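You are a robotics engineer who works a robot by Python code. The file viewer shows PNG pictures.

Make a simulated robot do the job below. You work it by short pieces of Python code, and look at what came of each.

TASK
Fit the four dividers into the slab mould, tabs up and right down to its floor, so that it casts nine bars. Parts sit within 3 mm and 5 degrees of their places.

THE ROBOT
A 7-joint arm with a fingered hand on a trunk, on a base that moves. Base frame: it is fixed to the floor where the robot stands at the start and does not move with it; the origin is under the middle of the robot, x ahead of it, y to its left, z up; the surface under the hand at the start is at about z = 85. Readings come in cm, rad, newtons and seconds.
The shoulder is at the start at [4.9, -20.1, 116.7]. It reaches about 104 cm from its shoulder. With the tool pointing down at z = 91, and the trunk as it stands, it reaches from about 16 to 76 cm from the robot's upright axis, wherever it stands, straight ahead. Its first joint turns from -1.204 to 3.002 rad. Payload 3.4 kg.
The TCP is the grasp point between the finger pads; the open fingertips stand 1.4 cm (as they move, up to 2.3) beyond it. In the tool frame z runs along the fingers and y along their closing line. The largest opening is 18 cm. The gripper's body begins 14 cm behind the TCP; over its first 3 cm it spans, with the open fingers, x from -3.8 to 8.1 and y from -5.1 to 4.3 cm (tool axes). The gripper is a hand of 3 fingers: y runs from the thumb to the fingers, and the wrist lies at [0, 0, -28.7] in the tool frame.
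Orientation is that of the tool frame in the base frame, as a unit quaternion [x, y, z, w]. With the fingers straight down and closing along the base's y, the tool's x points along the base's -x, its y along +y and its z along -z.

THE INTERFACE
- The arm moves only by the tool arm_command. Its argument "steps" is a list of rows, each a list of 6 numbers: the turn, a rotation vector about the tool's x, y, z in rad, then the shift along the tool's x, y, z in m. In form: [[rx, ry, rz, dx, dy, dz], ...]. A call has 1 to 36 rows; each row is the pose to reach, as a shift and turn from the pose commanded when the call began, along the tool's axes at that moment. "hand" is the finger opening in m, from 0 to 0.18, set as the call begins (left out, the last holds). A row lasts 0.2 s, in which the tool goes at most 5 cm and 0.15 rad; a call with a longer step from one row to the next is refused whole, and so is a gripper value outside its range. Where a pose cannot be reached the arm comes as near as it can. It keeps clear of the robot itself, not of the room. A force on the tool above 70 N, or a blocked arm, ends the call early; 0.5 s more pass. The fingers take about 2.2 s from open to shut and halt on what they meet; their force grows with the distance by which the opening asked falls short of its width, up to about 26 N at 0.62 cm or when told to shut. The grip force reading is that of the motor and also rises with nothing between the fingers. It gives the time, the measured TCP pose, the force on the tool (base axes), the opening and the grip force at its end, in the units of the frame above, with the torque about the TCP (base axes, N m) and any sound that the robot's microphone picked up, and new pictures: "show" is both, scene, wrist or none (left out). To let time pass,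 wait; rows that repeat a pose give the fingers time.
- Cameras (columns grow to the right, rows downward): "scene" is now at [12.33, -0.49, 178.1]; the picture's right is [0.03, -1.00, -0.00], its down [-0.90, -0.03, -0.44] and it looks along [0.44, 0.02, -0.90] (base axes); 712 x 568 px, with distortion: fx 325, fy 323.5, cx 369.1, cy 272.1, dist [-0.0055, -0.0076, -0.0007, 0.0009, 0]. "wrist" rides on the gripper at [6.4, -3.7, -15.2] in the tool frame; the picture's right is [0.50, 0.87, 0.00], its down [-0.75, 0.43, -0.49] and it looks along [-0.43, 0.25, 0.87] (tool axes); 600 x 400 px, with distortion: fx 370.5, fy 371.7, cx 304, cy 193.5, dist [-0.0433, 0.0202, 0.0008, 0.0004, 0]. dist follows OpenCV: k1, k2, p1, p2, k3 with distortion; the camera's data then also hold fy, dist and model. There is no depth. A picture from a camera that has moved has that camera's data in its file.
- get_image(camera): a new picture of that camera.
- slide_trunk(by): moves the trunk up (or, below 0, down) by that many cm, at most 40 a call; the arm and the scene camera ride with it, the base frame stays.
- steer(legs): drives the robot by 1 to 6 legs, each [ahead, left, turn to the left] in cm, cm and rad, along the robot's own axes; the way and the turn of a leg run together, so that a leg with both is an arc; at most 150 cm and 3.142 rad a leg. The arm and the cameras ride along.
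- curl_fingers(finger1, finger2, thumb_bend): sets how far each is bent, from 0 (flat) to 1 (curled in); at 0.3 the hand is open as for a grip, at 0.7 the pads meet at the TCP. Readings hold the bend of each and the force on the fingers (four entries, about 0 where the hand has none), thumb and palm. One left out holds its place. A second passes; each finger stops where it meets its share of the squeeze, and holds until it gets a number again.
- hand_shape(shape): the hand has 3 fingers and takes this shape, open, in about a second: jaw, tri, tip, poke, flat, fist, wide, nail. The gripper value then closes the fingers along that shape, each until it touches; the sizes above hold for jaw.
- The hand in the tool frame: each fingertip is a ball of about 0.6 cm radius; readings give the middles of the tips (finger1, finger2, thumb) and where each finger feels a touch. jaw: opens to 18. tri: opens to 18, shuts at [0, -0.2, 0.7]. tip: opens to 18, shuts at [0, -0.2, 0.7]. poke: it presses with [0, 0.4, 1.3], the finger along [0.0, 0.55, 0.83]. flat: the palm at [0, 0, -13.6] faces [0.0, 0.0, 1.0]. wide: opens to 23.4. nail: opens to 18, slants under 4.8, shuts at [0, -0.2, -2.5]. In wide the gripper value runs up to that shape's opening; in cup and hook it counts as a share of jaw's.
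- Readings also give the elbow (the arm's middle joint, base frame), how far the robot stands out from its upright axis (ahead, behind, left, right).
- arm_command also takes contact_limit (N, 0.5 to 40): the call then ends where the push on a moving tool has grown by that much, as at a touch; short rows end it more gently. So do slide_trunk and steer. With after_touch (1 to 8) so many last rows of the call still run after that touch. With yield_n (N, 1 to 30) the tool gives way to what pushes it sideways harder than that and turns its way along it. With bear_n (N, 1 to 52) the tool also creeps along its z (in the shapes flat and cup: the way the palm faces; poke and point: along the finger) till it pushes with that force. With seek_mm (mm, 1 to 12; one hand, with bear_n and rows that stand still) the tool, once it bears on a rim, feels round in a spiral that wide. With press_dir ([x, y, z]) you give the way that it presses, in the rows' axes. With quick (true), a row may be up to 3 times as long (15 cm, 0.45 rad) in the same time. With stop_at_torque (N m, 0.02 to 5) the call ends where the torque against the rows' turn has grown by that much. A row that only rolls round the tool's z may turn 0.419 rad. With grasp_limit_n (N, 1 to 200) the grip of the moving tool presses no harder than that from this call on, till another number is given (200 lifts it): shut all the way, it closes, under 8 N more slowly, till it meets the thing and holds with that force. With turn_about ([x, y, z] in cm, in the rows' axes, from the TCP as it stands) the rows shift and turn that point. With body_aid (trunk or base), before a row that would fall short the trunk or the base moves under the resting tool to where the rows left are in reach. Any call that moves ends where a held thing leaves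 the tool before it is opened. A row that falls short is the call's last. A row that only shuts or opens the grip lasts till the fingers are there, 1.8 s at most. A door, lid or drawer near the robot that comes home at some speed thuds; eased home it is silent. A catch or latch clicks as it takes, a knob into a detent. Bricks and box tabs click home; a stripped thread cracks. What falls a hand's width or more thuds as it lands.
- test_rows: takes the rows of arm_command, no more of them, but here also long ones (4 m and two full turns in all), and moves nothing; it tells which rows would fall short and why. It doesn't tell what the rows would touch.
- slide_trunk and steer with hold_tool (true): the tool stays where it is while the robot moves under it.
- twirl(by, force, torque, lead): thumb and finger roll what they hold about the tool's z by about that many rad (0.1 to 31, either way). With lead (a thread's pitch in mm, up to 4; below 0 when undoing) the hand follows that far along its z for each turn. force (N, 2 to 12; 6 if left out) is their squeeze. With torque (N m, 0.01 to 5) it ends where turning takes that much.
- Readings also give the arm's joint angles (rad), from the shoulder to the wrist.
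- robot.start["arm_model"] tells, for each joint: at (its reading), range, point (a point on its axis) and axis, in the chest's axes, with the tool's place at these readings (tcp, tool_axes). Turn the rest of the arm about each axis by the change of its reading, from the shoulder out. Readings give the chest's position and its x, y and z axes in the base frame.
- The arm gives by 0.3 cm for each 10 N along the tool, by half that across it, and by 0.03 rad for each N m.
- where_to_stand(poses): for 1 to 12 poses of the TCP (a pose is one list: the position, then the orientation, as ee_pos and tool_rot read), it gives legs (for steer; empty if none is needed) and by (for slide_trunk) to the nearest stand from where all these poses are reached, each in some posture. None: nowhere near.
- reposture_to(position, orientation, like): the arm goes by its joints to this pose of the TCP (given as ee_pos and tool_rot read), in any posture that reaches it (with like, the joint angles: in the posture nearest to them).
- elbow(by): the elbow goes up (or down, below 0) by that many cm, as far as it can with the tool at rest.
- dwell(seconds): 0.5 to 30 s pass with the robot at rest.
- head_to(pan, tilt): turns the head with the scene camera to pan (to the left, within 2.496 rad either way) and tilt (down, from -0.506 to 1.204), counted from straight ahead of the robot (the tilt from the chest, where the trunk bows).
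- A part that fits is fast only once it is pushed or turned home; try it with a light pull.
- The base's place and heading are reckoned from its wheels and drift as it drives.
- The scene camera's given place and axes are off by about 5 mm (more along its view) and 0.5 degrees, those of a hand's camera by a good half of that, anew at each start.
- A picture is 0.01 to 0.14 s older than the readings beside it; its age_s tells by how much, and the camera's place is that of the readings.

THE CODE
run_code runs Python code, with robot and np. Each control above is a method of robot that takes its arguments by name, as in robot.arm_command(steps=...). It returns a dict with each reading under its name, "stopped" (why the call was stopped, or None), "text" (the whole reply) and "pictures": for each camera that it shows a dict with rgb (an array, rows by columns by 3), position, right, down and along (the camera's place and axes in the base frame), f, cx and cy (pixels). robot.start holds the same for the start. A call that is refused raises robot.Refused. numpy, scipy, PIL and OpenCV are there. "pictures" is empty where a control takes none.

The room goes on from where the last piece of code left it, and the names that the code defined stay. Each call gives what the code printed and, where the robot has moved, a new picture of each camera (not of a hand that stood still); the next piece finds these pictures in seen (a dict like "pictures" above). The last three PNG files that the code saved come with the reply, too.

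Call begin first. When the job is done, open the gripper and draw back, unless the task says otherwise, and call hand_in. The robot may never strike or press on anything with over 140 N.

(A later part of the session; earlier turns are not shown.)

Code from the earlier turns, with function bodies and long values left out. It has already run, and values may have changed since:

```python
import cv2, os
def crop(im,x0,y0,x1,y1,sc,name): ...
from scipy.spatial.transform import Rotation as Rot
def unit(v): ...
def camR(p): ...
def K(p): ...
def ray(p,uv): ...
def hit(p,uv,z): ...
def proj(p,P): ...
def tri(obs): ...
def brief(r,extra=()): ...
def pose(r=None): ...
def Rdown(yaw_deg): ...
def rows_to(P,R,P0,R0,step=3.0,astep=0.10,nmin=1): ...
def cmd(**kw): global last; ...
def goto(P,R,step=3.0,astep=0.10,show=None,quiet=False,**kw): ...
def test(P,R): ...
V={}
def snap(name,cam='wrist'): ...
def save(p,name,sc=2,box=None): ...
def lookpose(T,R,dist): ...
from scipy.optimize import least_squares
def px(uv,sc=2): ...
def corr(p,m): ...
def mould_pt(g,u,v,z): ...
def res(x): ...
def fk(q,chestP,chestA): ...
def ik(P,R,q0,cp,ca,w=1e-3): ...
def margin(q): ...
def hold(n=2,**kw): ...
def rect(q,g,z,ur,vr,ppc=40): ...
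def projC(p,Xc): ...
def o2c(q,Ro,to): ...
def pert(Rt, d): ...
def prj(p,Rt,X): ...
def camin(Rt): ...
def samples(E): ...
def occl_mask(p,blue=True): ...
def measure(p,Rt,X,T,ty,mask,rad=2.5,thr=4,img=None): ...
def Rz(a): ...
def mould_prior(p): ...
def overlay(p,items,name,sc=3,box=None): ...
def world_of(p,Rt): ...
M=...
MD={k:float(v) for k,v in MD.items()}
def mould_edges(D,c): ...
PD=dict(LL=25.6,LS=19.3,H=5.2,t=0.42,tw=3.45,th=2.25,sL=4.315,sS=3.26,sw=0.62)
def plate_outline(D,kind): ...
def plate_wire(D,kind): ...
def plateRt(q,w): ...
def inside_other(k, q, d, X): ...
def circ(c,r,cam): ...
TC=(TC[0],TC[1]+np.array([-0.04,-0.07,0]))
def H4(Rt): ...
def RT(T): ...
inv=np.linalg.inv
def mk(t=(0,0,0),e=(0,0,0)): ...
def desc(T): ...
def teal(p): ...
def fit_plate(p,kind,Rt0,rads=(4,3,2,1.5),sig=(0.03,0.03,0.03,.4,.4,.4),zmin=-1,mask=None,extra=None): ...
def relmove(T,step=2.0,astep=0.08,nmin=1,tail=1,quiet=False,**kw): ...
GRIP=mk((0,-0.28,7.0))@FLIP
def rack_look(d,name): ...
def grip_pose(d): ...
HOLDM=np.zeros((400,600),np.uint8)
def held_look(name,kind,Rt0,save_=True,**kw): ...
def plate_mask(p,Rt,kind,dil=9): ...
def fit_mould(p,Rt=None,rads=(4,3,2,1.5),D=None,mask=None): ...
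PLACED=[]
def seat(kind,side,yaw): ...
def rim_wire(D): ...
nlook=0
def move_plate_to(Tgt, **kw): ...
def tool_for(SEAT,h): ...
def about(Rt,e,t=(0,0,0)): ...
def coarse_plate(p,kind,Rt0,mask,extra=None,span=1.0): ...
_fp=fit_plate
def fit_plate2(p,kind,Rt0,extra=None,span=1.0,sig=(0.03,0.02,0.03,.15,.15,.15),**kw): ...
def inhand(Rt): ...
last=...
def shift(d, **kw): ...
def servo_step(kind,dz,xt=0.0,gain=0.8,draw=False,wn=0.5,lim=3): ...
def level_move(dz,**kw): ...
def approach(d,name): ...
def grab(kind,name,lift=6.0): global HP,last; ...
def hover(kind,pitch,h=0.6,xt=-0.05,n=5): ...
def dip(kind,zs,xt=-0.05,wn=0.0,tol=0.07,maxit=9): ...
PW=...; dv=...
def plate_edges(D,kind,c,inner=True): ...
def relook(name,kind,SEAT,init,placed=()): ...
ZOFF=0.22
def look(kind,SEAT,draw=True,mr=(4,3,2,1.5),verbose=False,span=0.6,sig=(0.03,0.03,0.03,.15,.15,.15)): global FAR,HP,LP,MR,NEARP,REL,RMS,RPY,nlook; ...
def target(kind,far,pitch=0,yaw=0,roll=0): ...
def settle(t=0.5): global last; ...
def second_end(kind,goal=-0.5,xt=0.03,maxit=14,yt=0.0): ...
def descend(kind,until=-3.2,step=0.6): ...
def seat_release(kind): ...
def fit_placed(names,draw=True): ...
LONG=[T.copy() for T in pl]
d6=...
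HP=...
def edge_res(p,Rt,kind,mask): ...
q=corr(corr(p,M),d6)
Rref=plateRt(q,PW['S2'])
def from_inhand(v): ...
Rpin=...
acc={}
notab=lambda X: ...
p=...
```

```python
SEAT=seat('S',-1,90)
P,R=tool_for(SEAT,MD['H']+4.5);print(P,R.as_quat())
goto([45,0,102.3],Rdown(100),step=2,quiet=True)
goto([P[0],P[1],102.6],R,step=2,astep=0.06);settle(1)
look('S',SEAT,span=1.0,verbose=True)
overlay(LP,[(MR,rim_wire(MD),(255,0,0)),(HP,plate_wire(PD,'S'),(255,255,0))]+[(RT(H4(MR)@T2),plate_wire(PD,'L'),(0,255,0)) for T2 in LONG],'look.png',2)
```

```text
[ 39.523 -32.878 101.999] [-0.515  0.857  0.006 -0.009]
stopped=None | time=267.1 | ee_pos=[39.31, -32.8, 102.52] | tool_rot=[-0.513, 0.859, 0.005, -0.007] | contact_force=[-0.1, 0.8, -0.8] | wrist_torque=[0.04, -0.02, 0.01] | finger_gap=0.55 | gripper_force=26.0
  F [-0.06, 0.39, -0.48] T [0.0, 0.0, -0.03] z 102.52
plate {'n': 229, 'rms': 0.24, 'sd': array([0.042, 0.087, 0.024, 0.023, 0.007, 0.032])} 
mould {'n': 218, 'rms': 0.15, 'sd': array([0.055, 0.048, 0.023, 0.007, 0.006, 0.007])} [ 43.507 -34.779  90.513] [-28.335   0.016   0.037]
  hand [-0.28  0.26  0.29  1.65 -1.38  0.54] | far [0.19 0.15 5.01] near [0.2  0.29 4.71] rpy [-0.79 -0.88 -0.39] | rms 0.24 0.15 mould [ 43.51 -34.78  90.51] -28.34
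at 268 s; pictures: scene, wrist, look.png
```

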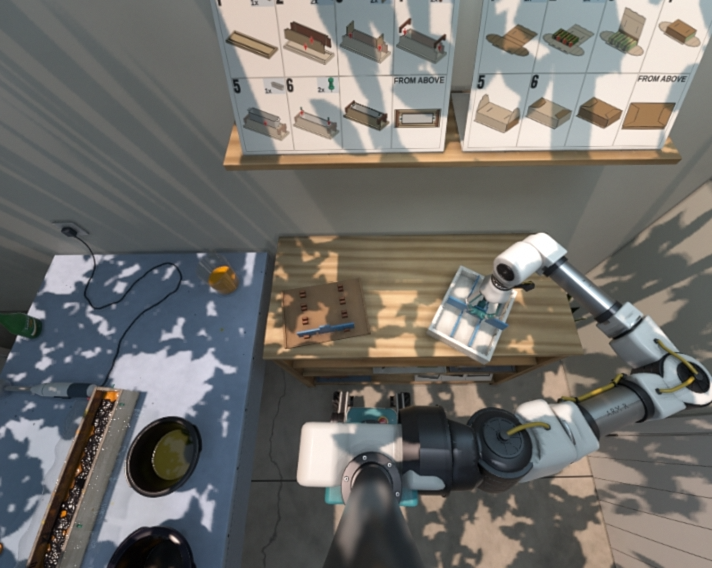

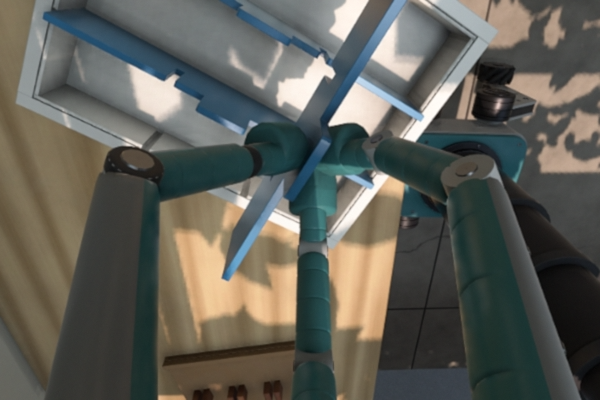

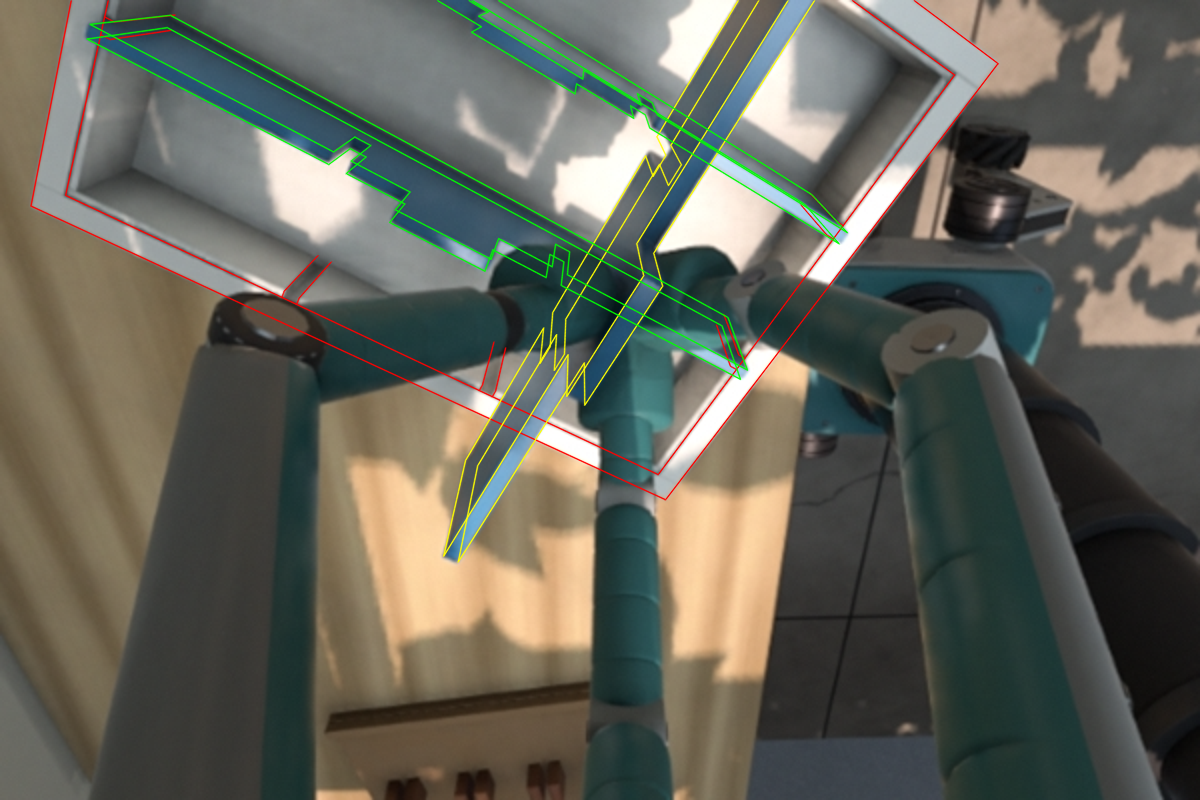

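```python
ANCH=[-0.02,-0.18]
def look(kind,SEAT,draw=True,mr=(4,3,2,1.5),verbose=False,span=0.6,sig=(0.03,0.03,0.03,.04,.15,.004)):
    global HP,nlook,MR,REL,LP,FAR,NEARP,RPY,RMS,EX
    nlook+=1;p=snap('k%d'%nlook);p['fmask']=HOLDS;LP=p
    pm=plate_mask(p,HP,kind,15)|HOLDS
    Rp=mould_prior(p)
    for k2,T2 in PLACED: pm|=plate_mask(p,RT(H4(Rp)@T2),k2,13)
    MR,i2=fit_mould(p,rads=mr,mask=pm>0)
    toM=inv(H4(MR))@H4(HP)
    def ex(X):
        Y=X@toM[:3,:3].T+toM[:3,3];ok=~((Y[:,2]<0.15)&(np.abs(X[:,0])>PD['L'+kind]/2-.6))
        c=camin(MR);d=c-Y
        for k2,T2 in PLACED:
            if k2!='L': continue
            for off in(-.4,0,.4):
                t=(T2[1,3]+off-Y[:,1])/d[:,1];zz=Y[:,2]+t*d[:,2];ok&=~((t>-0.02)&(t<1)&(zz<1.35))
        return ok
    EX=ex
    def anchor(Rt): v=inhand(Rt);v[0]=ANCH[0];v[2]=ANCH[1];return from_inhand(v)
    best=None
    for dp in(None,0,1.2,-1.2,2.5,-2.5,4):
        R0=anchor(about(HP,(0,dp or 0,0)))
        if dp==0: R0=anchor(coarse_plate(p,kind,R0,HOLDS>0,ex,span))
        for j in range(2): R0,i1=_fp(p,kind,anchor(R0),rads=(2.5,2,1.5),sig=sig,extra=ex)
        # the far corner must be found where the model has it
        X,T_,ty=samples([e for e in plate_edges(PD,kind,camin(R0)) if e[2]=='c' and e[0][0]>9]);o=measure(p,R0,X,T_,ty,HOLDS>0,1.5,thr=9)[2]
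        sc=i1['rms']+(0 if np.isfinite(o).sum()>=2 and np.nanmedian(np.abs(o))<0.5 else 0.2)
        if best is None or sc<best[2]-0.005: best=(R0,i1,sc)
        if best[2]<0.23: break
    HP,i1,RMS=best
    REL=inv(SEAT)@inv(H4(MR))@H4(HP)
    L=PD['L'+kind]/2
    FAR=(REL@[L,0,0,1])[:3]-[L,0,MD['H']-ZOFF];NEARP=(REL@[-L,0,0,1])[:3]+[L,0,-MD['H']+ZOFF];RPY=Rot.from_matrix(REL[:3,:3]).as_euler('xyz',degrees=True)
    if verbose: print('plate',i1,'\nmould',i2,*world_of(p,MR))
    print('  hand',np.round(inhand(HP),2),'| far',np.round(FAR,2),'near',np.round(NEARP,2),'rpy',np.round(RPY,2),'| rms',round(RMS,2),i2['rms'],'mould',np.round(world_of(p,MR)[0],2),round(world_of(p,MR)[1][0],2))
    if draw:
        overlay(p,[(MR,rim_wire(MD),(255,0,0)),(HP,plate_wire(PD,kind),(255,255,0))],'look.png',3,(130,0,480,340))
    return REL
HOLDS=HOLDM|teal(LP)*0
cv2.fillPoly(HOLDS,[np.array([(100,145),(165,145),(165,400),(100,400)]),np.array([(440,155),(470,155),(480,400),(455,400)]),np.array([(360,128),(400,128),(445,190),(360,178)])],1)
HP=from_inhand([-0.02,.15,-.18,1.14,-.4,.35])
look('S',SEAT,draw=False)
move_plate_to(target('S',(0.9,1.2,1.9),0),step=0.7,quiet=True);settle();look('S',SEAT)
```

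```text
hand [-0.03  0.15 -0.18  1.3  -0.45  0.35] | far [-0.16  0.11  5.31] near [-0.16  0.18  5.33] rpy [-0.45  0.06 -0.2 ] | rms 0.28 0.15 mould [ 43.51 -34.78  90.51] -28.34
move [-1.081  0.949  3.428 -0.444 -0.059 -0.208]
  F [0.18, -0.05, -0.53] T [-0.04, 0.04, -0.02] z 99.08
  hand [-0.02  0.15 -0.18  1.33 -0.56  0.37] | far [0.81 1.23 1.88] near [0.81 1.21 1.74] rpy [ 0.31 -0.4   0.08] | rms 0.28 0.14 mould [ 43.47 -34.8   90.62] -28.3
at 270 s; pictures: scene, wrist, look.png
```

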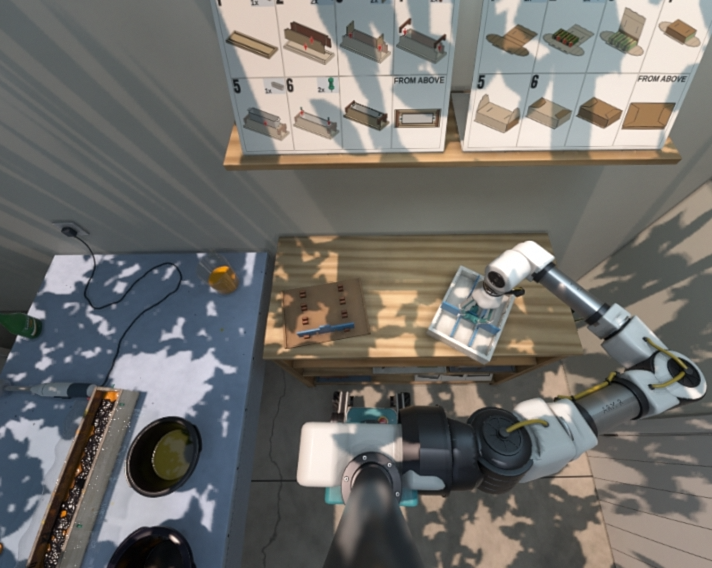

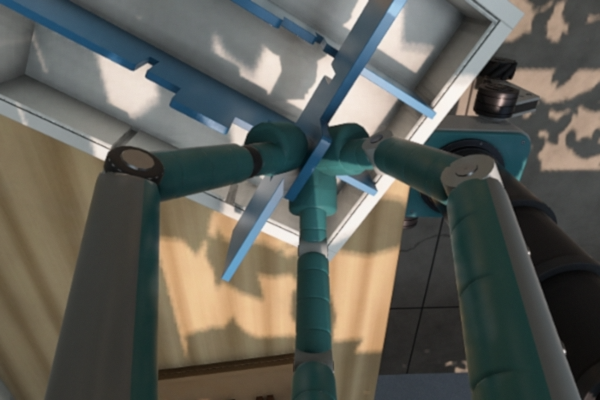

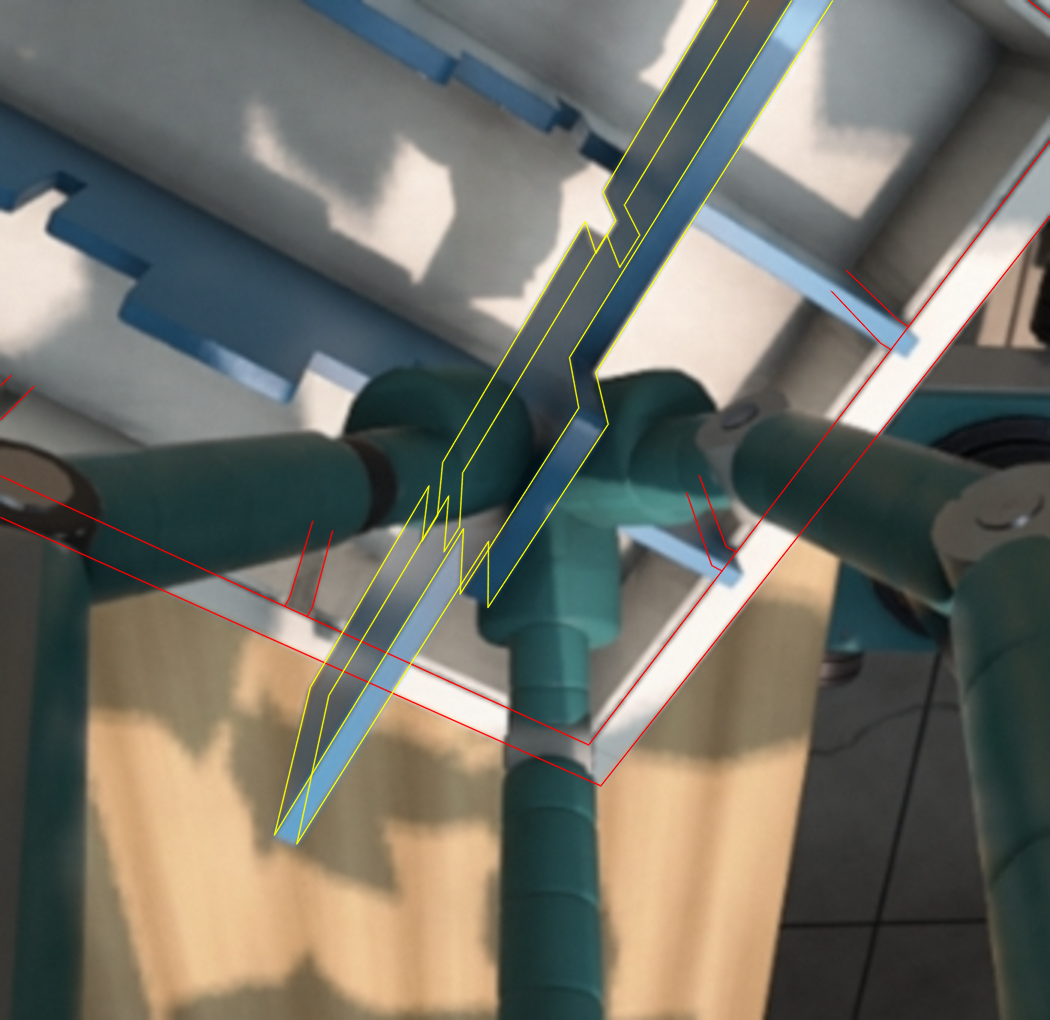

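```python
r=shift((0,0,-1.2),contact_limit=2.5,step=0.1);print(r['stopped']);settle();look('S',SEAT,draw=False)
r=hold(6,bear_n=3);brief(r,['mean force']);look('S',SEAT);pc=LP;MRc=MR;HPc=HP
edge_res(LP,HP,'S',HOLDS>0)
```

```text
stopped in row 12: the force on the tool changed by as much as was asked; the commanded pose now lies on the row's line, as far along as the tool got
  F [-0.11, -0.07, 1.48] T [-0.02, 0.03, -0.01] z 98.29
  hand [-0.03  0.17 -0.18  1.77 -0.51  0.38] | far [0.8  1.25 1.15] near [0.8  1.23 1.05] rpy [-0.16 -0.31  0.05] | rms 0.24 0.14 mould [ 43.48 -34.83  90.69] -28.26
stopped=None | time=275.1 | ee_pos=[38.99, -31.57, 98.29] | tool_rot=[-0.516, 0.856, 0.012, -0.009] | contact_force=[-0.7, 0.2, 1.1] | wrist_torque=[-0.02, 0.0, 0.03] | finger_gap=0.57 | gripper_force=25.8 | mean force=[-0.12, -0.04, 2.29]
  hand [-0.04  0.17 -0.18  1.75 -0.45  0.4 ] | far [0.81 1.25 1.14] near [0.81 1.23 1.05] rpy [-0.14 -0.28  0.06] | rms 0.25 0.14 mould [ 43.48 -34.83  90.69] -28.26
s [-1.75  0.25  5.53] [-1.75  0.25  7.03] 2 off px 0.85 w 0.82 px/cm x 15.4
s [-9.41  0.25  5.13] [-2.15  0.25  5.13] 25 off px 0.4 w 1.0 px/cm x -0.0
i [-9.41 -0.25  5.13] [-2.15 -0.25  5.13] 23 off px -0.4 w 0.85 px/cm x -0.0
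s [-9.41 -0.25  0.  ] [-3.87 -0.25  0.  ] 16 off px 0.0 w 0.97 px/cm x -0.0
s [ 0.   -0.25  0.  ] [-2.63 -0.25  0.  ] 12 off px 0.1 w 1.0 px/cm x 0.0
s [ 9.71 -0.25  0.3 ] [ 9.71 -0.25  4.83] 19 off px 0.1 w 0.9 px/cm x 3.7
s [ 1.75 -0.25  5.53] [ 1.75 -0.25  7.03] 8 off px 0.35 w 1.0 px/cm x 9.2
s [9.41 0.25 5.13] [2.15 0.25 5.13] 31 off px -0.1 w 0.98 px/cm x 0.0
i [ 9.41 -0.25  5.13] [ 2.15 -0.25  5.13] 32 off px 0.25 w 1.0 px/cm x 0.0
s [ 9.41 -0.25  0.  ] [ 3.87 -0.25  0.  ] 18 off px 0.0 w 0.9 px/cm x 0.0
s [ 0.   -0.25  0.  ] [ 2.63 -0.25  0.  ] 1 off px 0.0 w 1.0 px/cm x -0.0
s [-1.45  0.25  7.33] [1.45 0.25 7.33] 8 off px 0.0 w 0.8 px/cm x -0.0
i [-1.45 -0.25  7.33] [ 1.45 -0.25  7.33] 9 off px -0.2 w 0.98 px/cm x -0.0
c [ 9.76 -0.08  5.13] [9.76 0.08 5.13] 8 off px 0.0 w 1.0 px/cm x 12.4
c [ 1.74 -0.08  7.33] [1.74 0.08 7.33] 8 off px -0.1 w 0.88 px/cm x 19.0
k [-2.93 -0.25  0.3 ] [-2.93 -0.25  2.07] 6 off px 0.65 w 1.0 px/cm x 14.1
k [-3.57 -0.25  0.3 ] [-3.57 -0.25  2.07] 6 off px -0.3 w 1.0 px/cm x 15.6
at 275 s; pictures: scene, wrist, look.png
```

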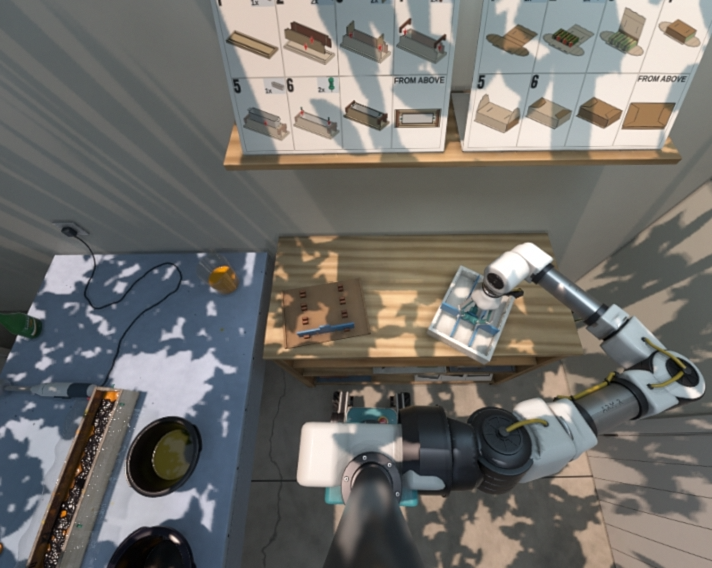

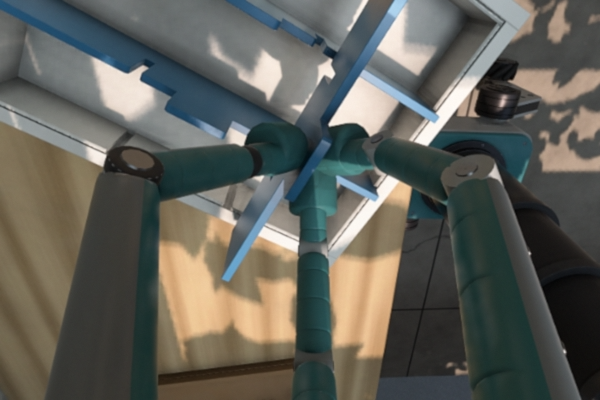

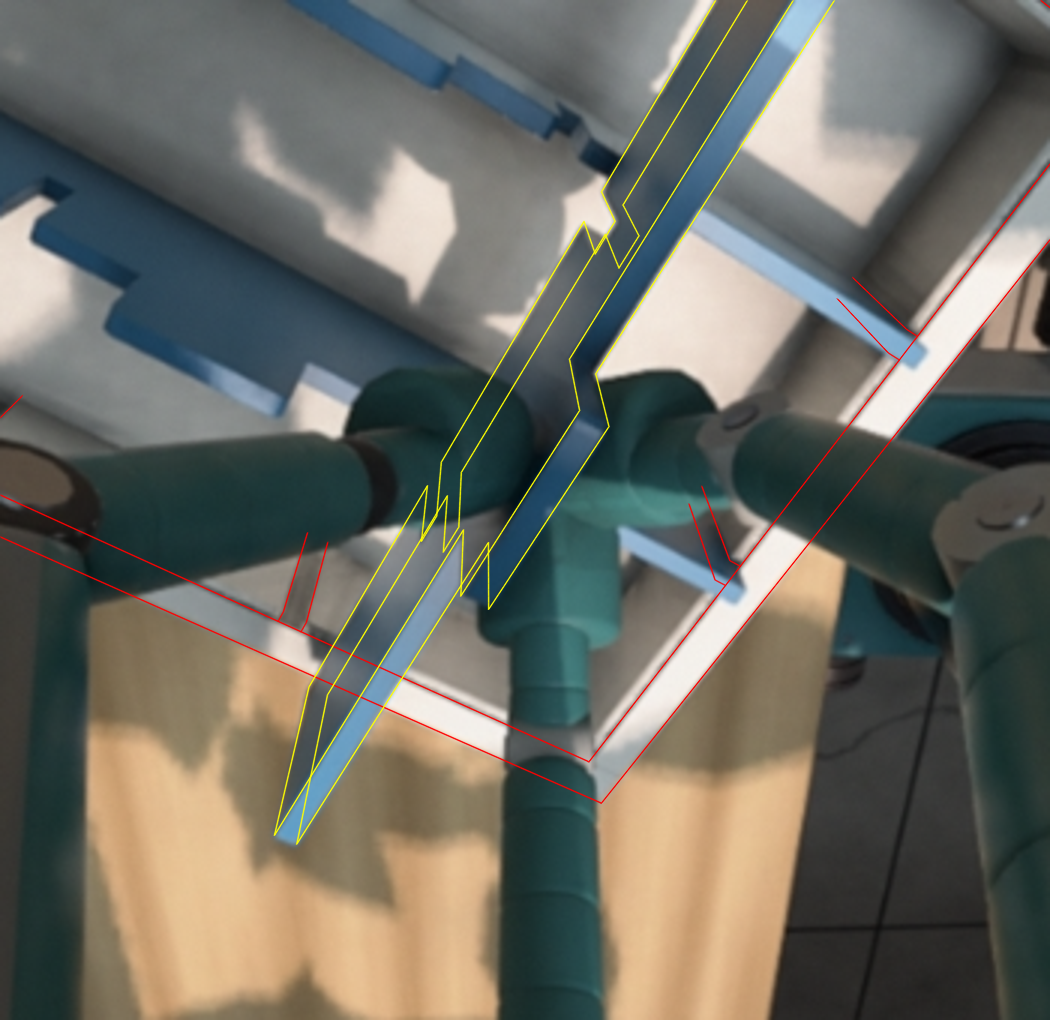

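```python
ANCH=[0.005,-0.27]
look('S',SEAT,draw=False)
shift((0,0,0.8),step=0.4);settle();look('S',SEAT,draw=False)
move_plate_to(target('S',(-0.02,0.0,1.5),1.2,0.15),step=0.4,quiet=True);settle();look('S',SEAT)
```

```text
hand [-0.01  0.15 -0.26  1.69 -0.31  0.36] | far [0.76 1.24 1.2 ] near [0.76 1.21 1.15] rpy [-0.08 -0.14  0.1 ] | rms 0.3 0.15 mould [ 43.48 -34.83  90.69] -28.27
  F [0.21, -0.38, -0.36] T [-0.02, -0.02, 0.0] z 99.14
  hand [ 0.    0.14 -0.26  1.41 -0.34  0.38] | far [0.78 1.25 1.97] near [0.78 1.22 1.91] rpy [ 0.25 -0.16  0.07] | rms 0.32 0.14 mould [ 43.62 -34.9   90.69] -28.35
move [ 0.647 -1.233  0.207  0.24   1.367 -0.037]
  F [-0.05, -0.23, -0.69] T [-0.01, 0.01, -0.03] z 98.83
  hand [ 0.03  0.14 -0.27  1.4  -0.29  0.38] | far [-0.1   0.02  1.41] near [-0.09 -0.02  1.92] rpy [0.17 1.5  0.12] | rms 0.3 0.15 mould [ 43.51 -34.84  90.78] -28.36
at 278 s; pictures: scene, wrist, look.png
```

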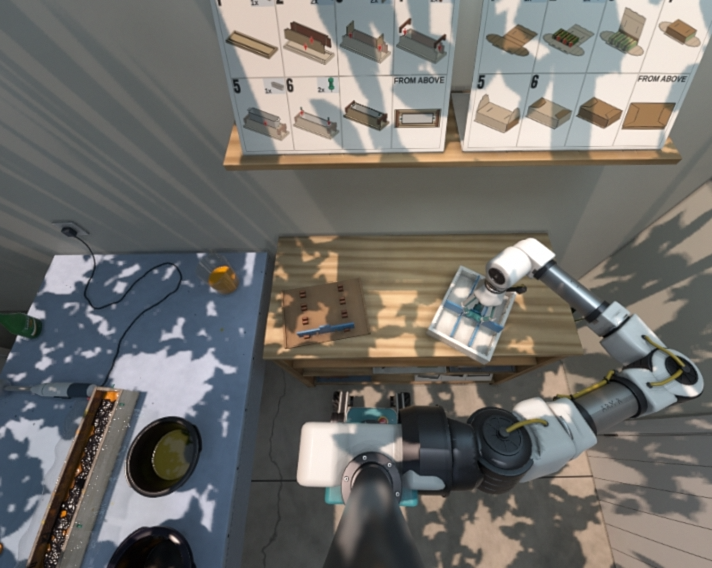

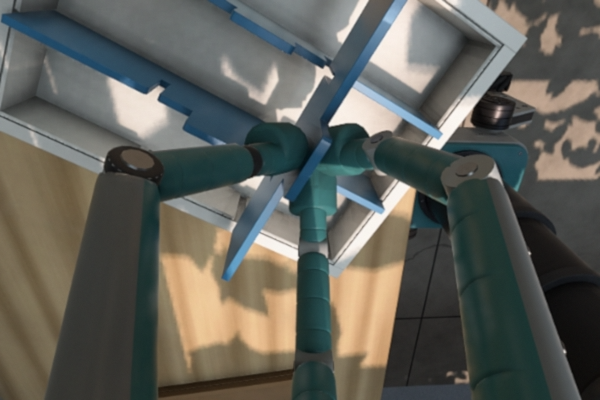

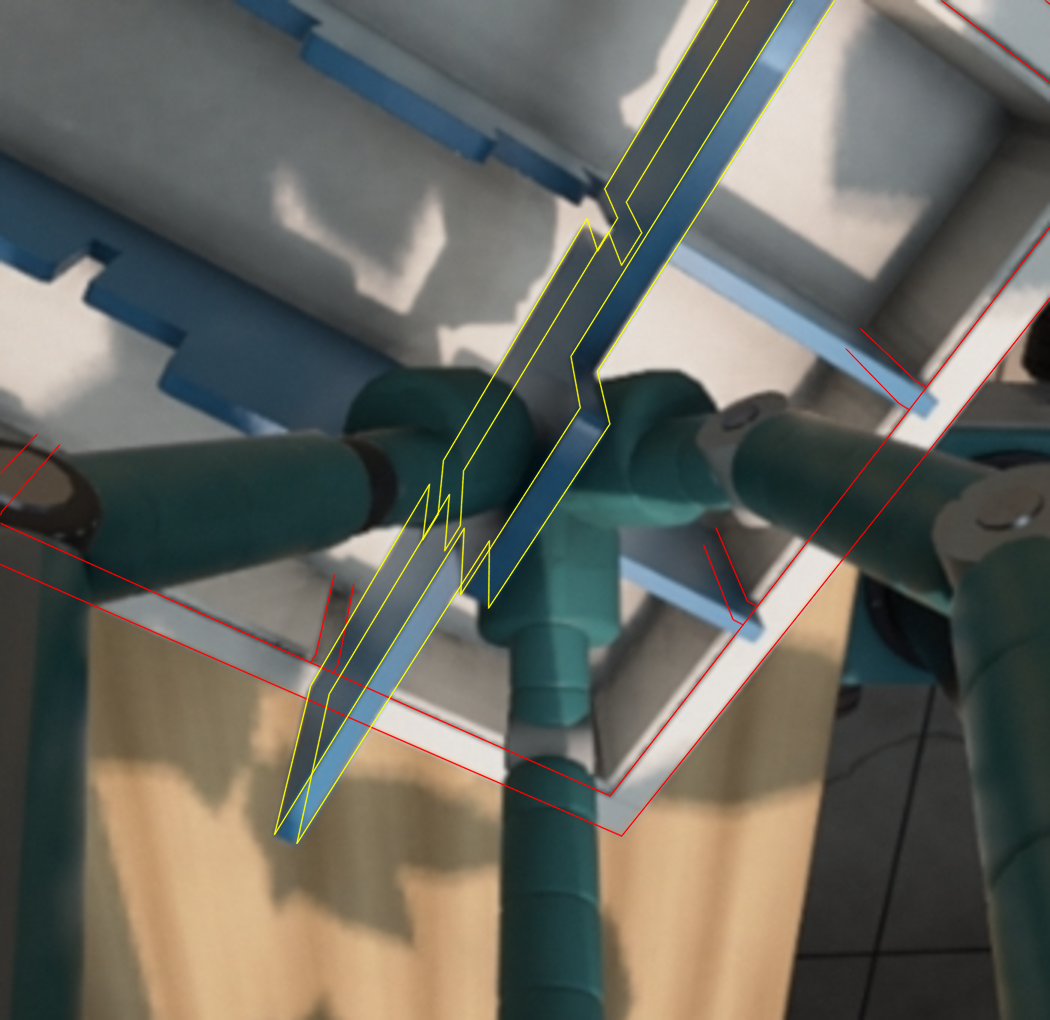

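```python
def sstep(dz,xt=0.0,yt=-0.02,gain=0.5,wn=0.5,lim=2.5,draw=False):
    e=FAR*(1-wn)+NEARP*wn
    d=np.array([(xt-e[0])*gain,(yt-e[1])*gain,dz]);print('shift',np.round(d,2),end='')
    r=shift(d,contact_limit=lim,step=0.3)
    if r['stopped']: print(' STOP',r['stopped'][:60])
    settle();look('S',SEAT,draw=draw);return r['stopped']
def sdown(until,dz=-0.2,n=12,**kw):
    h0=inhand(HP)
    for i in range(n):
        if until(): return True
        if sstep(dz,**kw): return False
        if abs(inhand(HP)[4]-h0[4])>0.7 or last['mean force'][2]>0.35 or RMS>0.42: print('touch?');return False
    return until()
print(sdown(lambda:FAR[2]<0.3));look('S',SEAT);
```

```text
shift [ 0.05 -0.01 -0.2 ]  F [-0.21, -0.19, -0.57] T [0.0, 0.01, -0.01] z 98.62
  hand [ 0.02  0.14 -0.26  1.4  -0.29  0.37] | far [-0.12  0.01  1.22] near [-0.11 -0.03  1.73] rpy [0.18 1.49 0.12] | rms 0.3 0.14 mould [ 43.54 -34.92  90.53] -28.34
shift [ 0.06 -0.   -0.2 ]  F [-0.33, -0.06, -0.74] T [0.0, 0.0, 0.01] z 98.47
  hand [-0.07  0.18 -0.08  1.55 -0.79  0.46] | far [ 0.12 -0.03  0.91] near [ 0.13 -0.02  1.22] rpy [-0.06  0.92 -0.03] | rms 0.26 0.14 mould [ 43.5  -34.84  90.65] -28.27
shift [-0.06  0.   -0.2 ]  F [0.07, 0.34, -0.74] T [-0.03, -0.01, -0.01] z 98.38
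  hand [ 0.02  0.14 -0.27  1.41 -0.28  0.38] | far [-0.19 -0.03  0.87] near [-0.19 -0.05  1.35] rpy [0.1  1.41 0.06] | rms 0.31 0.14 mould [ 43.4  -34.85  90.63] -28.2
shift [ 0.09  0.01 -0.2 ]  F [0.09, -0.12, -0.74] T [-0.02, 0.03, 0.01] z 98.14
  hand [ 0.02  0.14 -0.27  1.43 -0.25  0.38] | far [-0.12 -0.1   0.68] near [-0.11 -0.12  1.18] rpy [0.08 1.45 0.06] | rms 0.31 0.14 mould [ 43.39 -34.86  90.66] -28.2
shift [ 0.06  0.05 -0.2 ]  F [0.54, -0.37, -0.8] T [0.0, 0.01, 0.01] z 97.8
  hand [ 0.02  0.14 -0.27  1.45 -0.14  0.41] | far [-0.03 -0.04  0.41] near [-0.02 -0.05  0.94] rpy [0.04 1.58 0.03] | rms 0.32 0.14 mould [ 43.55 -34.93  90.59] -28.3
shift [ 0.01  0.01 -0.2 ]  F [0.47, -0.25, -0.49] T [0.03, -0.05, 0.01] z 97.65
  hand [ 0.01  0.15 -0.26  1.74 -0.23  0.09] | far [0.01 0.11 0.28] near [ 0.02 -0.01  0.77] rpy [-0.26  1.46  0.35] | rms 0.31 0.15 mould [ 43.54 -34.87  90.62] -28.26
True
  hand [ 0.02  0.15 -0.26  1.75 -0.26  0.09] | far [0.02 0.11 0.28] near [ 0.02 -0.01  0.77] rpy [-0.27  1.44  0.35] | rms 0.31 0.14 mould [ 43.54 -34.87  90.61] -28.26
at 285 s; pictures: scene, wrist, look.png
```

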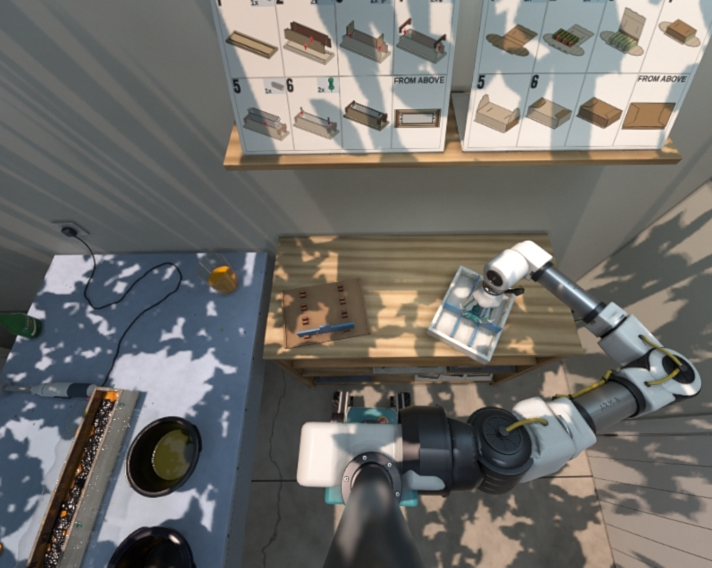

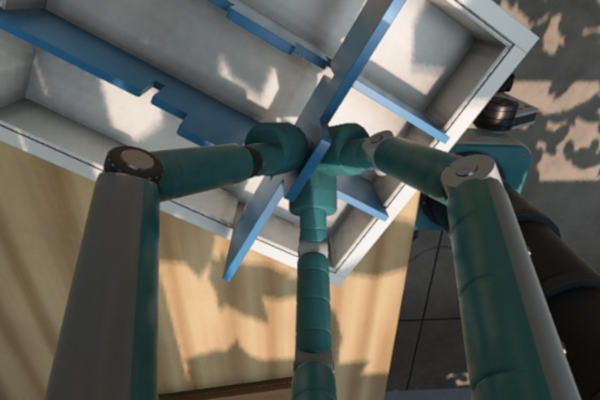

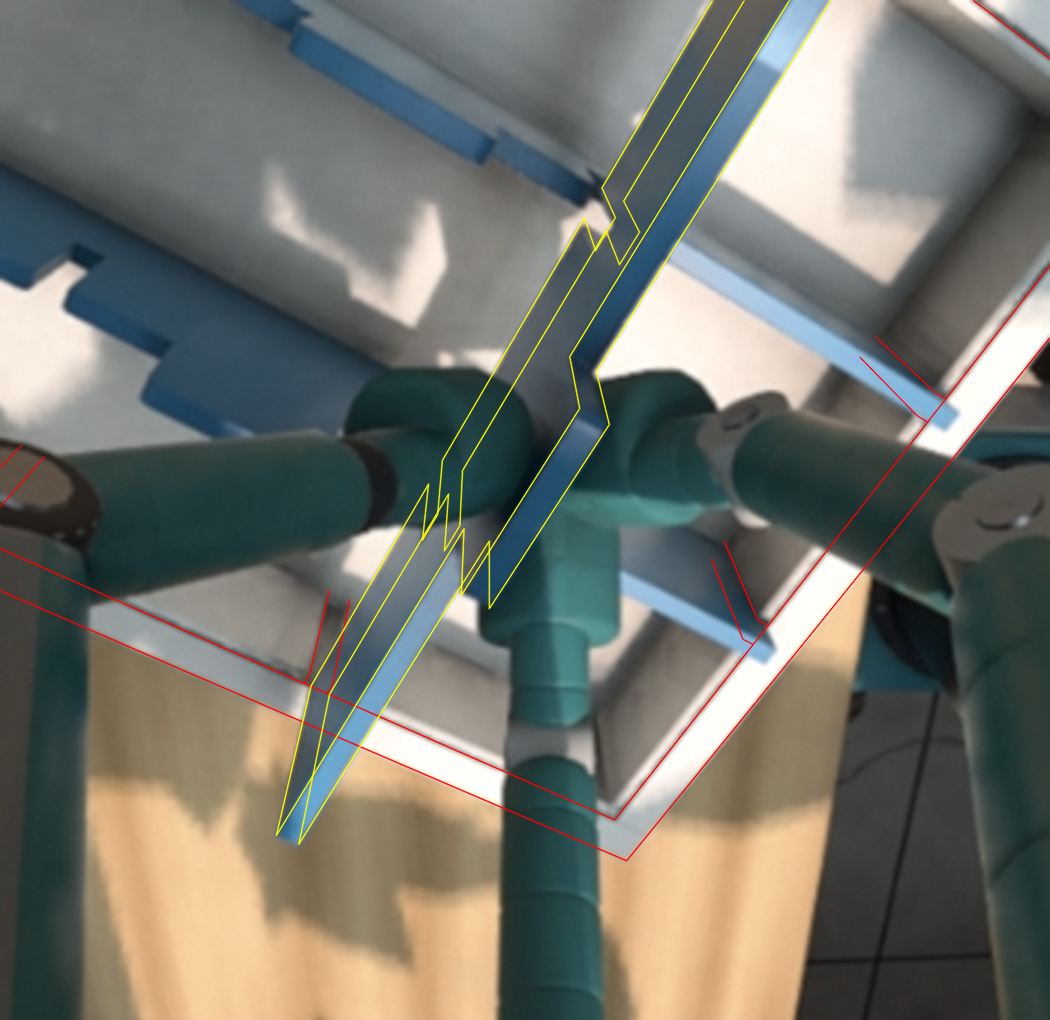

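```python
def _fp(p,kind,Rt0,rads=(4,3,2,1.5),sig=(0.03,0.03,0.03,.4,.4,.4),zmin=-1,mask=None,extra=None):
    Rt=Rt0;mask=(p['fmask']>0) if mask is None else mask
    for rad in rads:
        X,T,ty=samples([e[:3]+(e[3]*2,) for e in plate_edges(PD,kind,camin(Rt),inner=rad<2.6)])
        uv,n,o,w=measure(p,Rt,X,T,ty,mask,rad);k=(w>0)&(X[:,2]>zmin)
        if extra: k&=extra(X)
        tgt=uv[k]+n[k]*o[k,None]
        def f(d):
            R2=pert(Rt,d);dd=inv(H4(Rt0))@H4(R2);r=w[k]*((prj(p,R2,X[k])-tgt)*n[k]).sum(1)
            r=np.sign(r)*0.3*np.sqrt(2*(np.sqrt(1+(r/0.3)**2)-1))
            return np.r_[r,np.r_[Rot.from_matrix(dd[:3,:3]).as_rotvec(),dd[:3,:3]@[0,0,6.3]+dd[:3,3]-[0,0,6.3]]/sig*0.3]
        o_=least_squares(f,np.zeros(6));Rt=pert(Rt,o_.x)
    return Rt,dict(n=int(k.sum()),rms=round(float(np.median(np.abs(o_.fun[:-6]))*1.48),2))
sstep(-0.05,xt=-0.04,gain=0.6)
print(sdown(lambda:FAR[2]<-0.25,dz=-0.15,xt=-0.03,wn=0.2,yt=0.0));look('S',SEAT);
```

```text
shift [-0.04 -0.04 -0.05]  F [-0.15, 0.02, -0.26] T [0.03, 0.0, -0.03] z 97.56
  hand [ 0.02  0.14 -0.27  1.45 -0.3   0.38] | far [ 0.03 -0.02  0.26] near [ 0.03 -0.03  0.72] rpy [0.04 1.36 0.03] | rms 0.28 0.14 mould [ 43.38 -34.83  90.57] -28.17
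shift [-0.03  0.01 -0.15]  F [-0.87, -0.56, 0.17] T [0.03, -0.02, 0.03] z 97.46
  hand [ 0.04  0.14 -0.27  1.33 -1.16  0.27] | far [ 0.04 -0.02  0.22] near [ 0.04 -0.05  0.39] rpy [0.14 0.49 0.09] | rms 0.29 0.14 mould [ 43.4  -34.9   90.63] -28.25
touch?
False
  hand [ 0.03  0.14 -0.27  1.33 -1.19  0.27] | far [ 0.05 -0.01  0.22] near [ 0.05 -0.04  0.38] rpy [0.13 0.46 0.09] | rms 0.29 0.15 mould [ 43.41 -34.9   90.63] -28.25
at 288 s; pictures: scene, wrist, look.png
```

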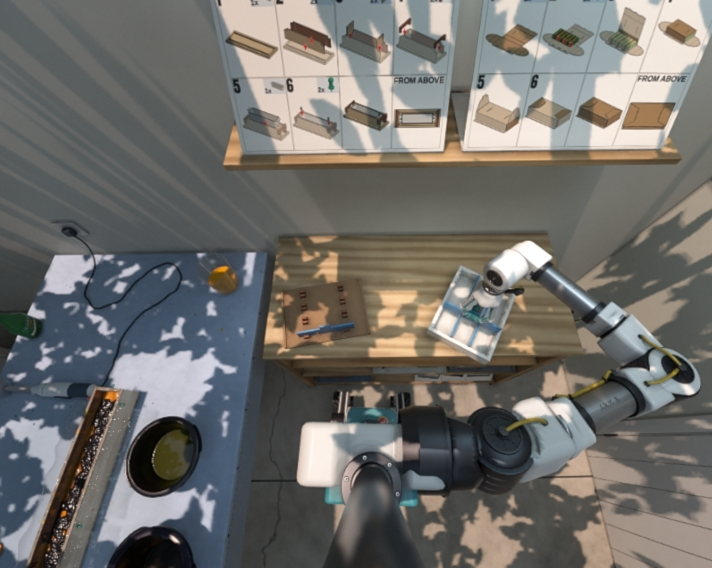

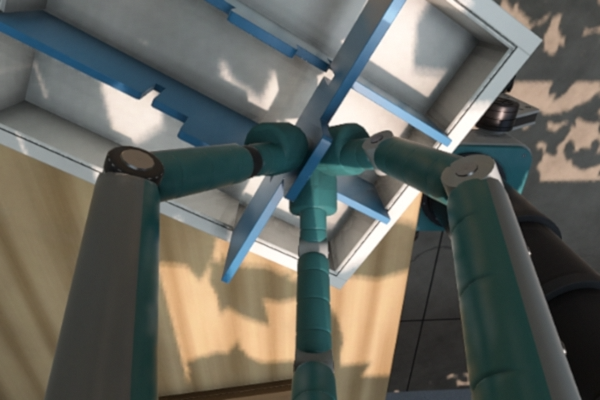

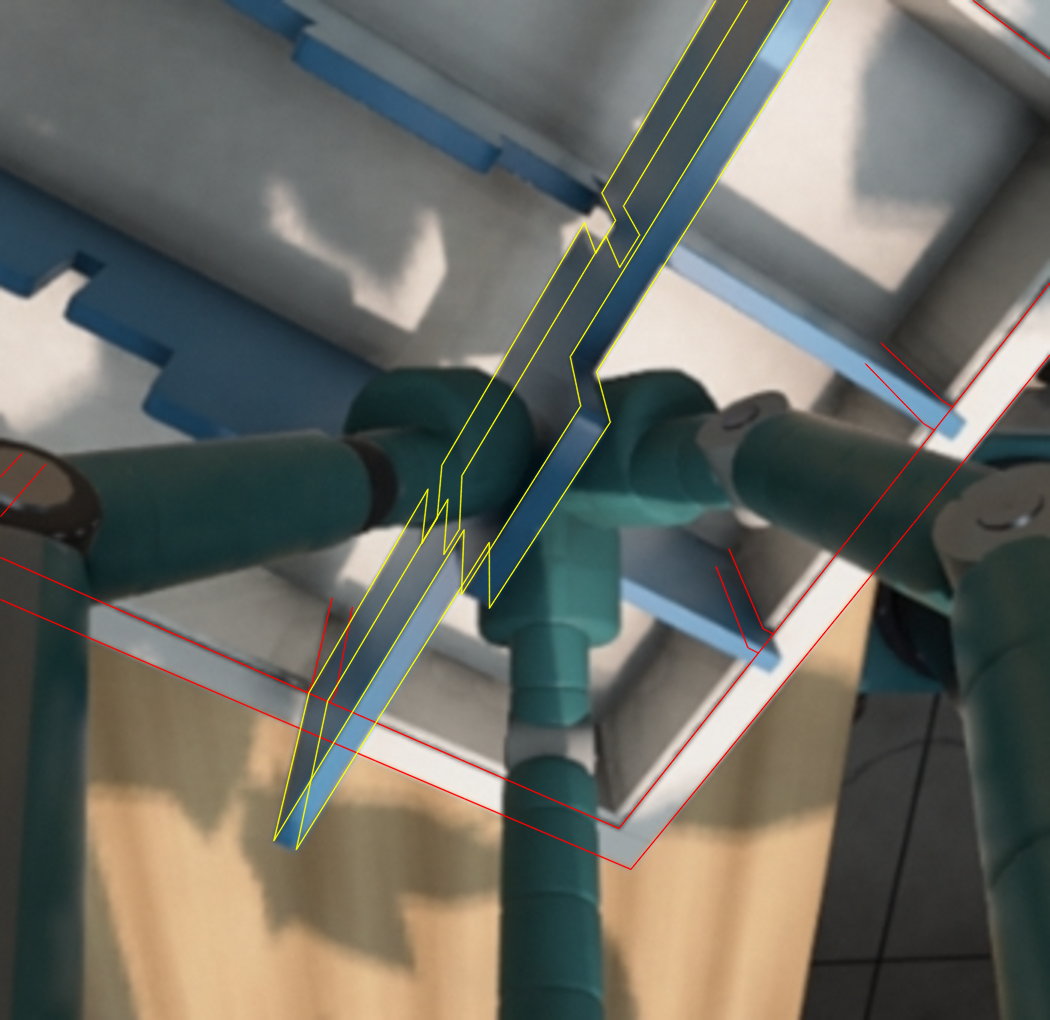

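```python
ZOFF=0.0
shift((-0.06,0,0.25));settle();look('S',SEAT,draw=False)
for i in range(4):
    if abs(FAR[0]+0.07)<0.05 and abs(FAR[1])<0.06: break
    sstep(0,xt=-0.07,wn=0.1,yt=0,gain=0.6)
print(sdown(lambda:FAR[2]<-0.2,dz=-0.14,xt=-0.06,wn=0.1,yt=0.0));look('S',SEAT);
```

```text
F [-0.33, -0.07, -0.45] T [-0.02, 0.02, -0.02] z 97.72
  hand [ 0.02  0.14 -0.27  1.32 -0.38  0.2 ] | far [-0.04  0.    0.11] near [-0.03 -0.09  0.57] rpy [0.21 1.35 0.26] | rms 0.29 0.14 mould [ 43.38 -34.93  90.63] -28.3
shift [-0.01  0.   -0.14]  F [0.22, -0.15, -0.92] T [0.03, 0.03, 0.01] z 97.63
  hand [ 0.03  0.14 -0.27  1.46 -0.42  0.36] | far [-0.12  0.03 -0.02] near [-0.11  0.    0.41] rpy [0.03 1.28 0.07] | rms 0.29 0.14 mould [ 43.45 -34.84  90.7 ] -28.39
shift [ 0.03 -0.01 -0.14]  F [-0.64, -1.36, 0.1] T [0.02, 0.05, 0.02] z 97.48
  hand [ 0.04  0.15 -0.27  1.45 -1.01  0.27] | far [ 0.01 -0.01 -0.06] near [ 0.01 -0.06  0.19] rpy [0.07 0.72 0.14] | rms 0.28 0.14 mould [ 43.56 -34.95  90.67] -28.23
shift [-0.03  0.01 -0.14]  F [-0.52, -2.44, 1.48] T [-0.03, -0.05, -0.02] z 97.29
  hand [ 0.05  0.15 -0.27  2.21 -1.61  0.5 ] | far [ 0.03 -0.01 -0.05] near [ 0.03  0.02 -0.01] rpy [-0.74  0.12 -0.09] | rms 0.28 0.14 mould [ 43.42 -34.83  90.62] -28.28
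touch?
False
  hand [ 0.04  0.15 -0.26  2.2  -1.63  0.5 ] | far [ 0.03 -0.01 -0.05] near [ 0.03  0.02 -0.01] rpy [-0.73  0.1  -0.09] | rms 0.28 0.14 mould [ 43.42 -34.83  90.62] -28.28
at 292 s; pictures: scene, wrist, look.png
```

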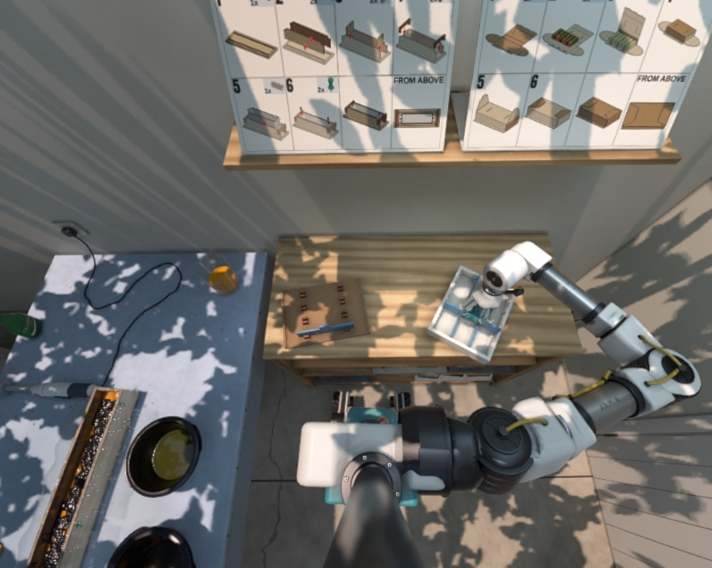

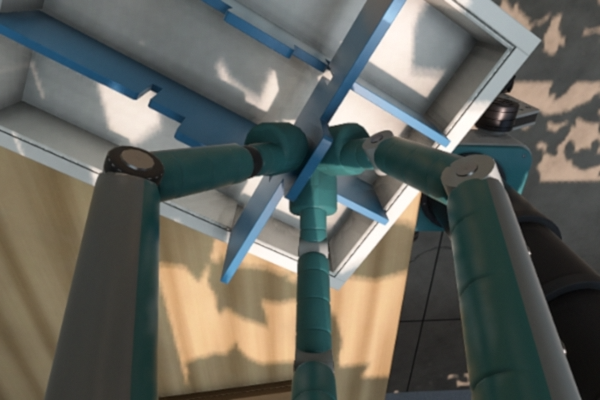

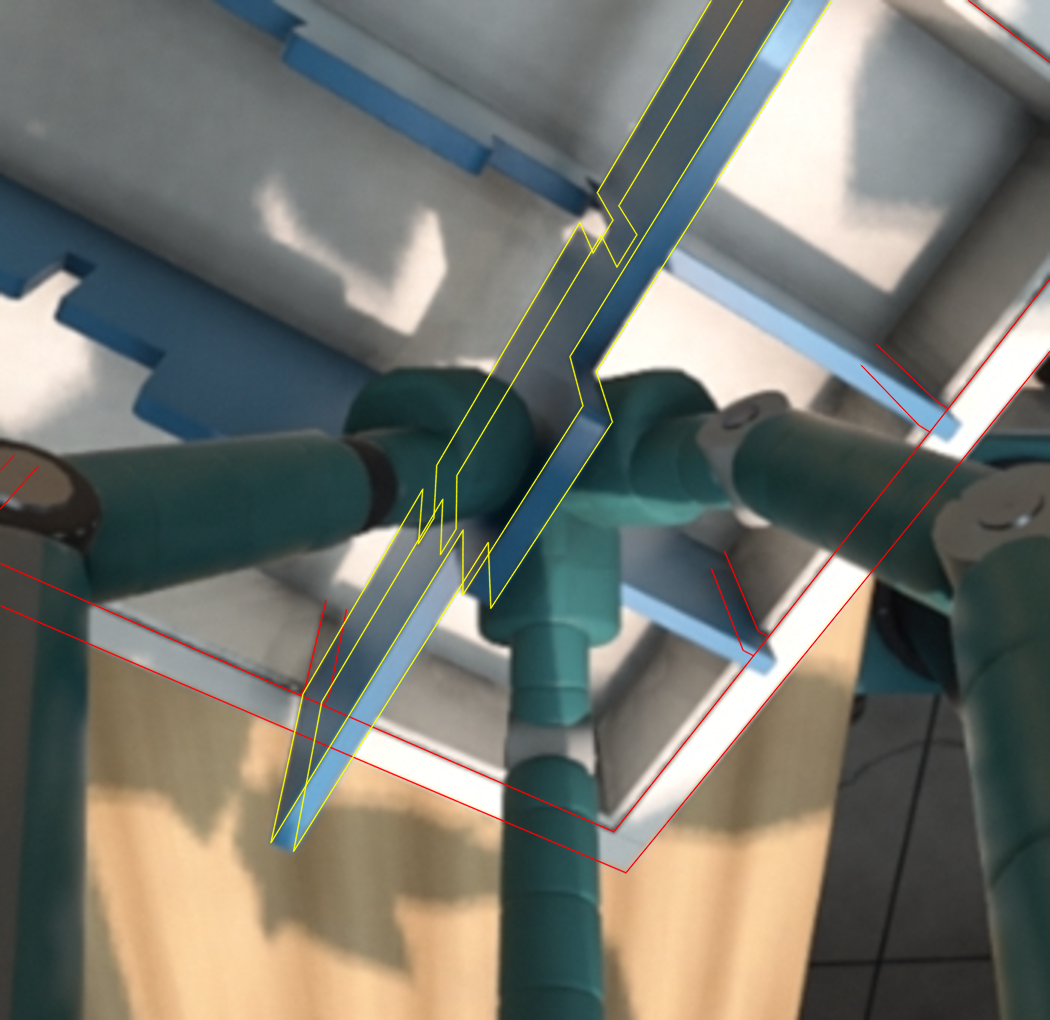

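```python
shift((-0.08,0,0.45),step=0.3);settle();look('S',SEAT,draw=False)
for i in range(5):
    if -0.24<FAR[0]<-0.1 and abs(FAR[1])<0.06: break
    sstep(0,xt=-0.17,wn=0.1,yt=0,gain=0.6)
print(sdown(lambda:FAR[2]<-0.2,dz=-0.14,xt=-0.17,wn=0.1,yt=0.0,gain=0.3));look('S',SEAT);
```

```text
F [0.18, 0.42, -0.41] T [-0.01, -0.04, 0.04] z 97.72
  hand [ 0.01  0.15 -0.26  1.81 -0.66  0.11] | far [-0.06  0.12  0.2 ] near [-0.06  0.01  0.54] rpy [-0.33  1.01  0.33] | rms 0.28 0.14 mould [ 43.51 -34.91  90.53] -28.25
shift [-0.06 -0.06  0.  ]  F [-0.11, 0.16, -0.33] T [-0.01, 0.04, -0.01] z 97.73
  hand [ 0.02  0.15 -0.27  1.59 -0.47  0.34] | far [-0.21  0.04  0.11] near [-0.21  0.01  0.51] rpy [-0.1   1.18  0.08] | rms 0.29 0.14 mould [ 43.44 -34.82  90.63] -28.24
shift [ 0.01 -0.01 -0.14]  F [-0.23, -0.07, -0.76] T [0.0, 0.01, -0.01] z 97.5
  hand [ 0.03  0.14 -0.27  1.6  -0.43  0.34] | far [-0.14 -0.   -0.07] near [-0.13 -0.04  0.37] rpy [-0.06  1.3   0.12] | rms 0.29 0.14 mould [ 43.53 -34.92  90.62] -28.41
shift [-0.01  0.   -0.14]  F [-0.01, -0.05, -0.11] T [-0.03, 0.01, 0.0] z 97.42
  hand [ 0.03  0.15 -0.27  1.61 -0.5   0.33] | far [-0.23 -0.07 -0.15] near [-0.23 -0.12  0.27] rpy [-0.05  1.26  0.14] | rms 0.29 0.14 mould [ 43.37 -34.82  90.55] -28.29
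shift [ 0.02  0.02 -0.14]  F [-0.25, 0.48, -0.12] T [-0.05, 0.03, 0.0] z 97.28
  hand [ 0.02  0.15 -0.27  1.59 -0.56  0.38] | far [-0.25 -0.09 -0.28] near [-0.25 -0.1   0.1 ] rpy [-0.11  1.12  0.03] | rms 0.29 0.14 mould [ 43.41 -34.95  90.65] -28.23
True
  hand [ 0.02  0.15 -0.27  1.59 -0.55  0.38] | far [-0.25 -0.09 -0.28] near [-0.25 -0.1   0.1 ] rpy [-0.11  1.14  0.03] | rms 0.29 0.14 mould [ 43.41 -34.95  90.65] -28.23
at 298 s; pictures: scene, wrist, look.png
```

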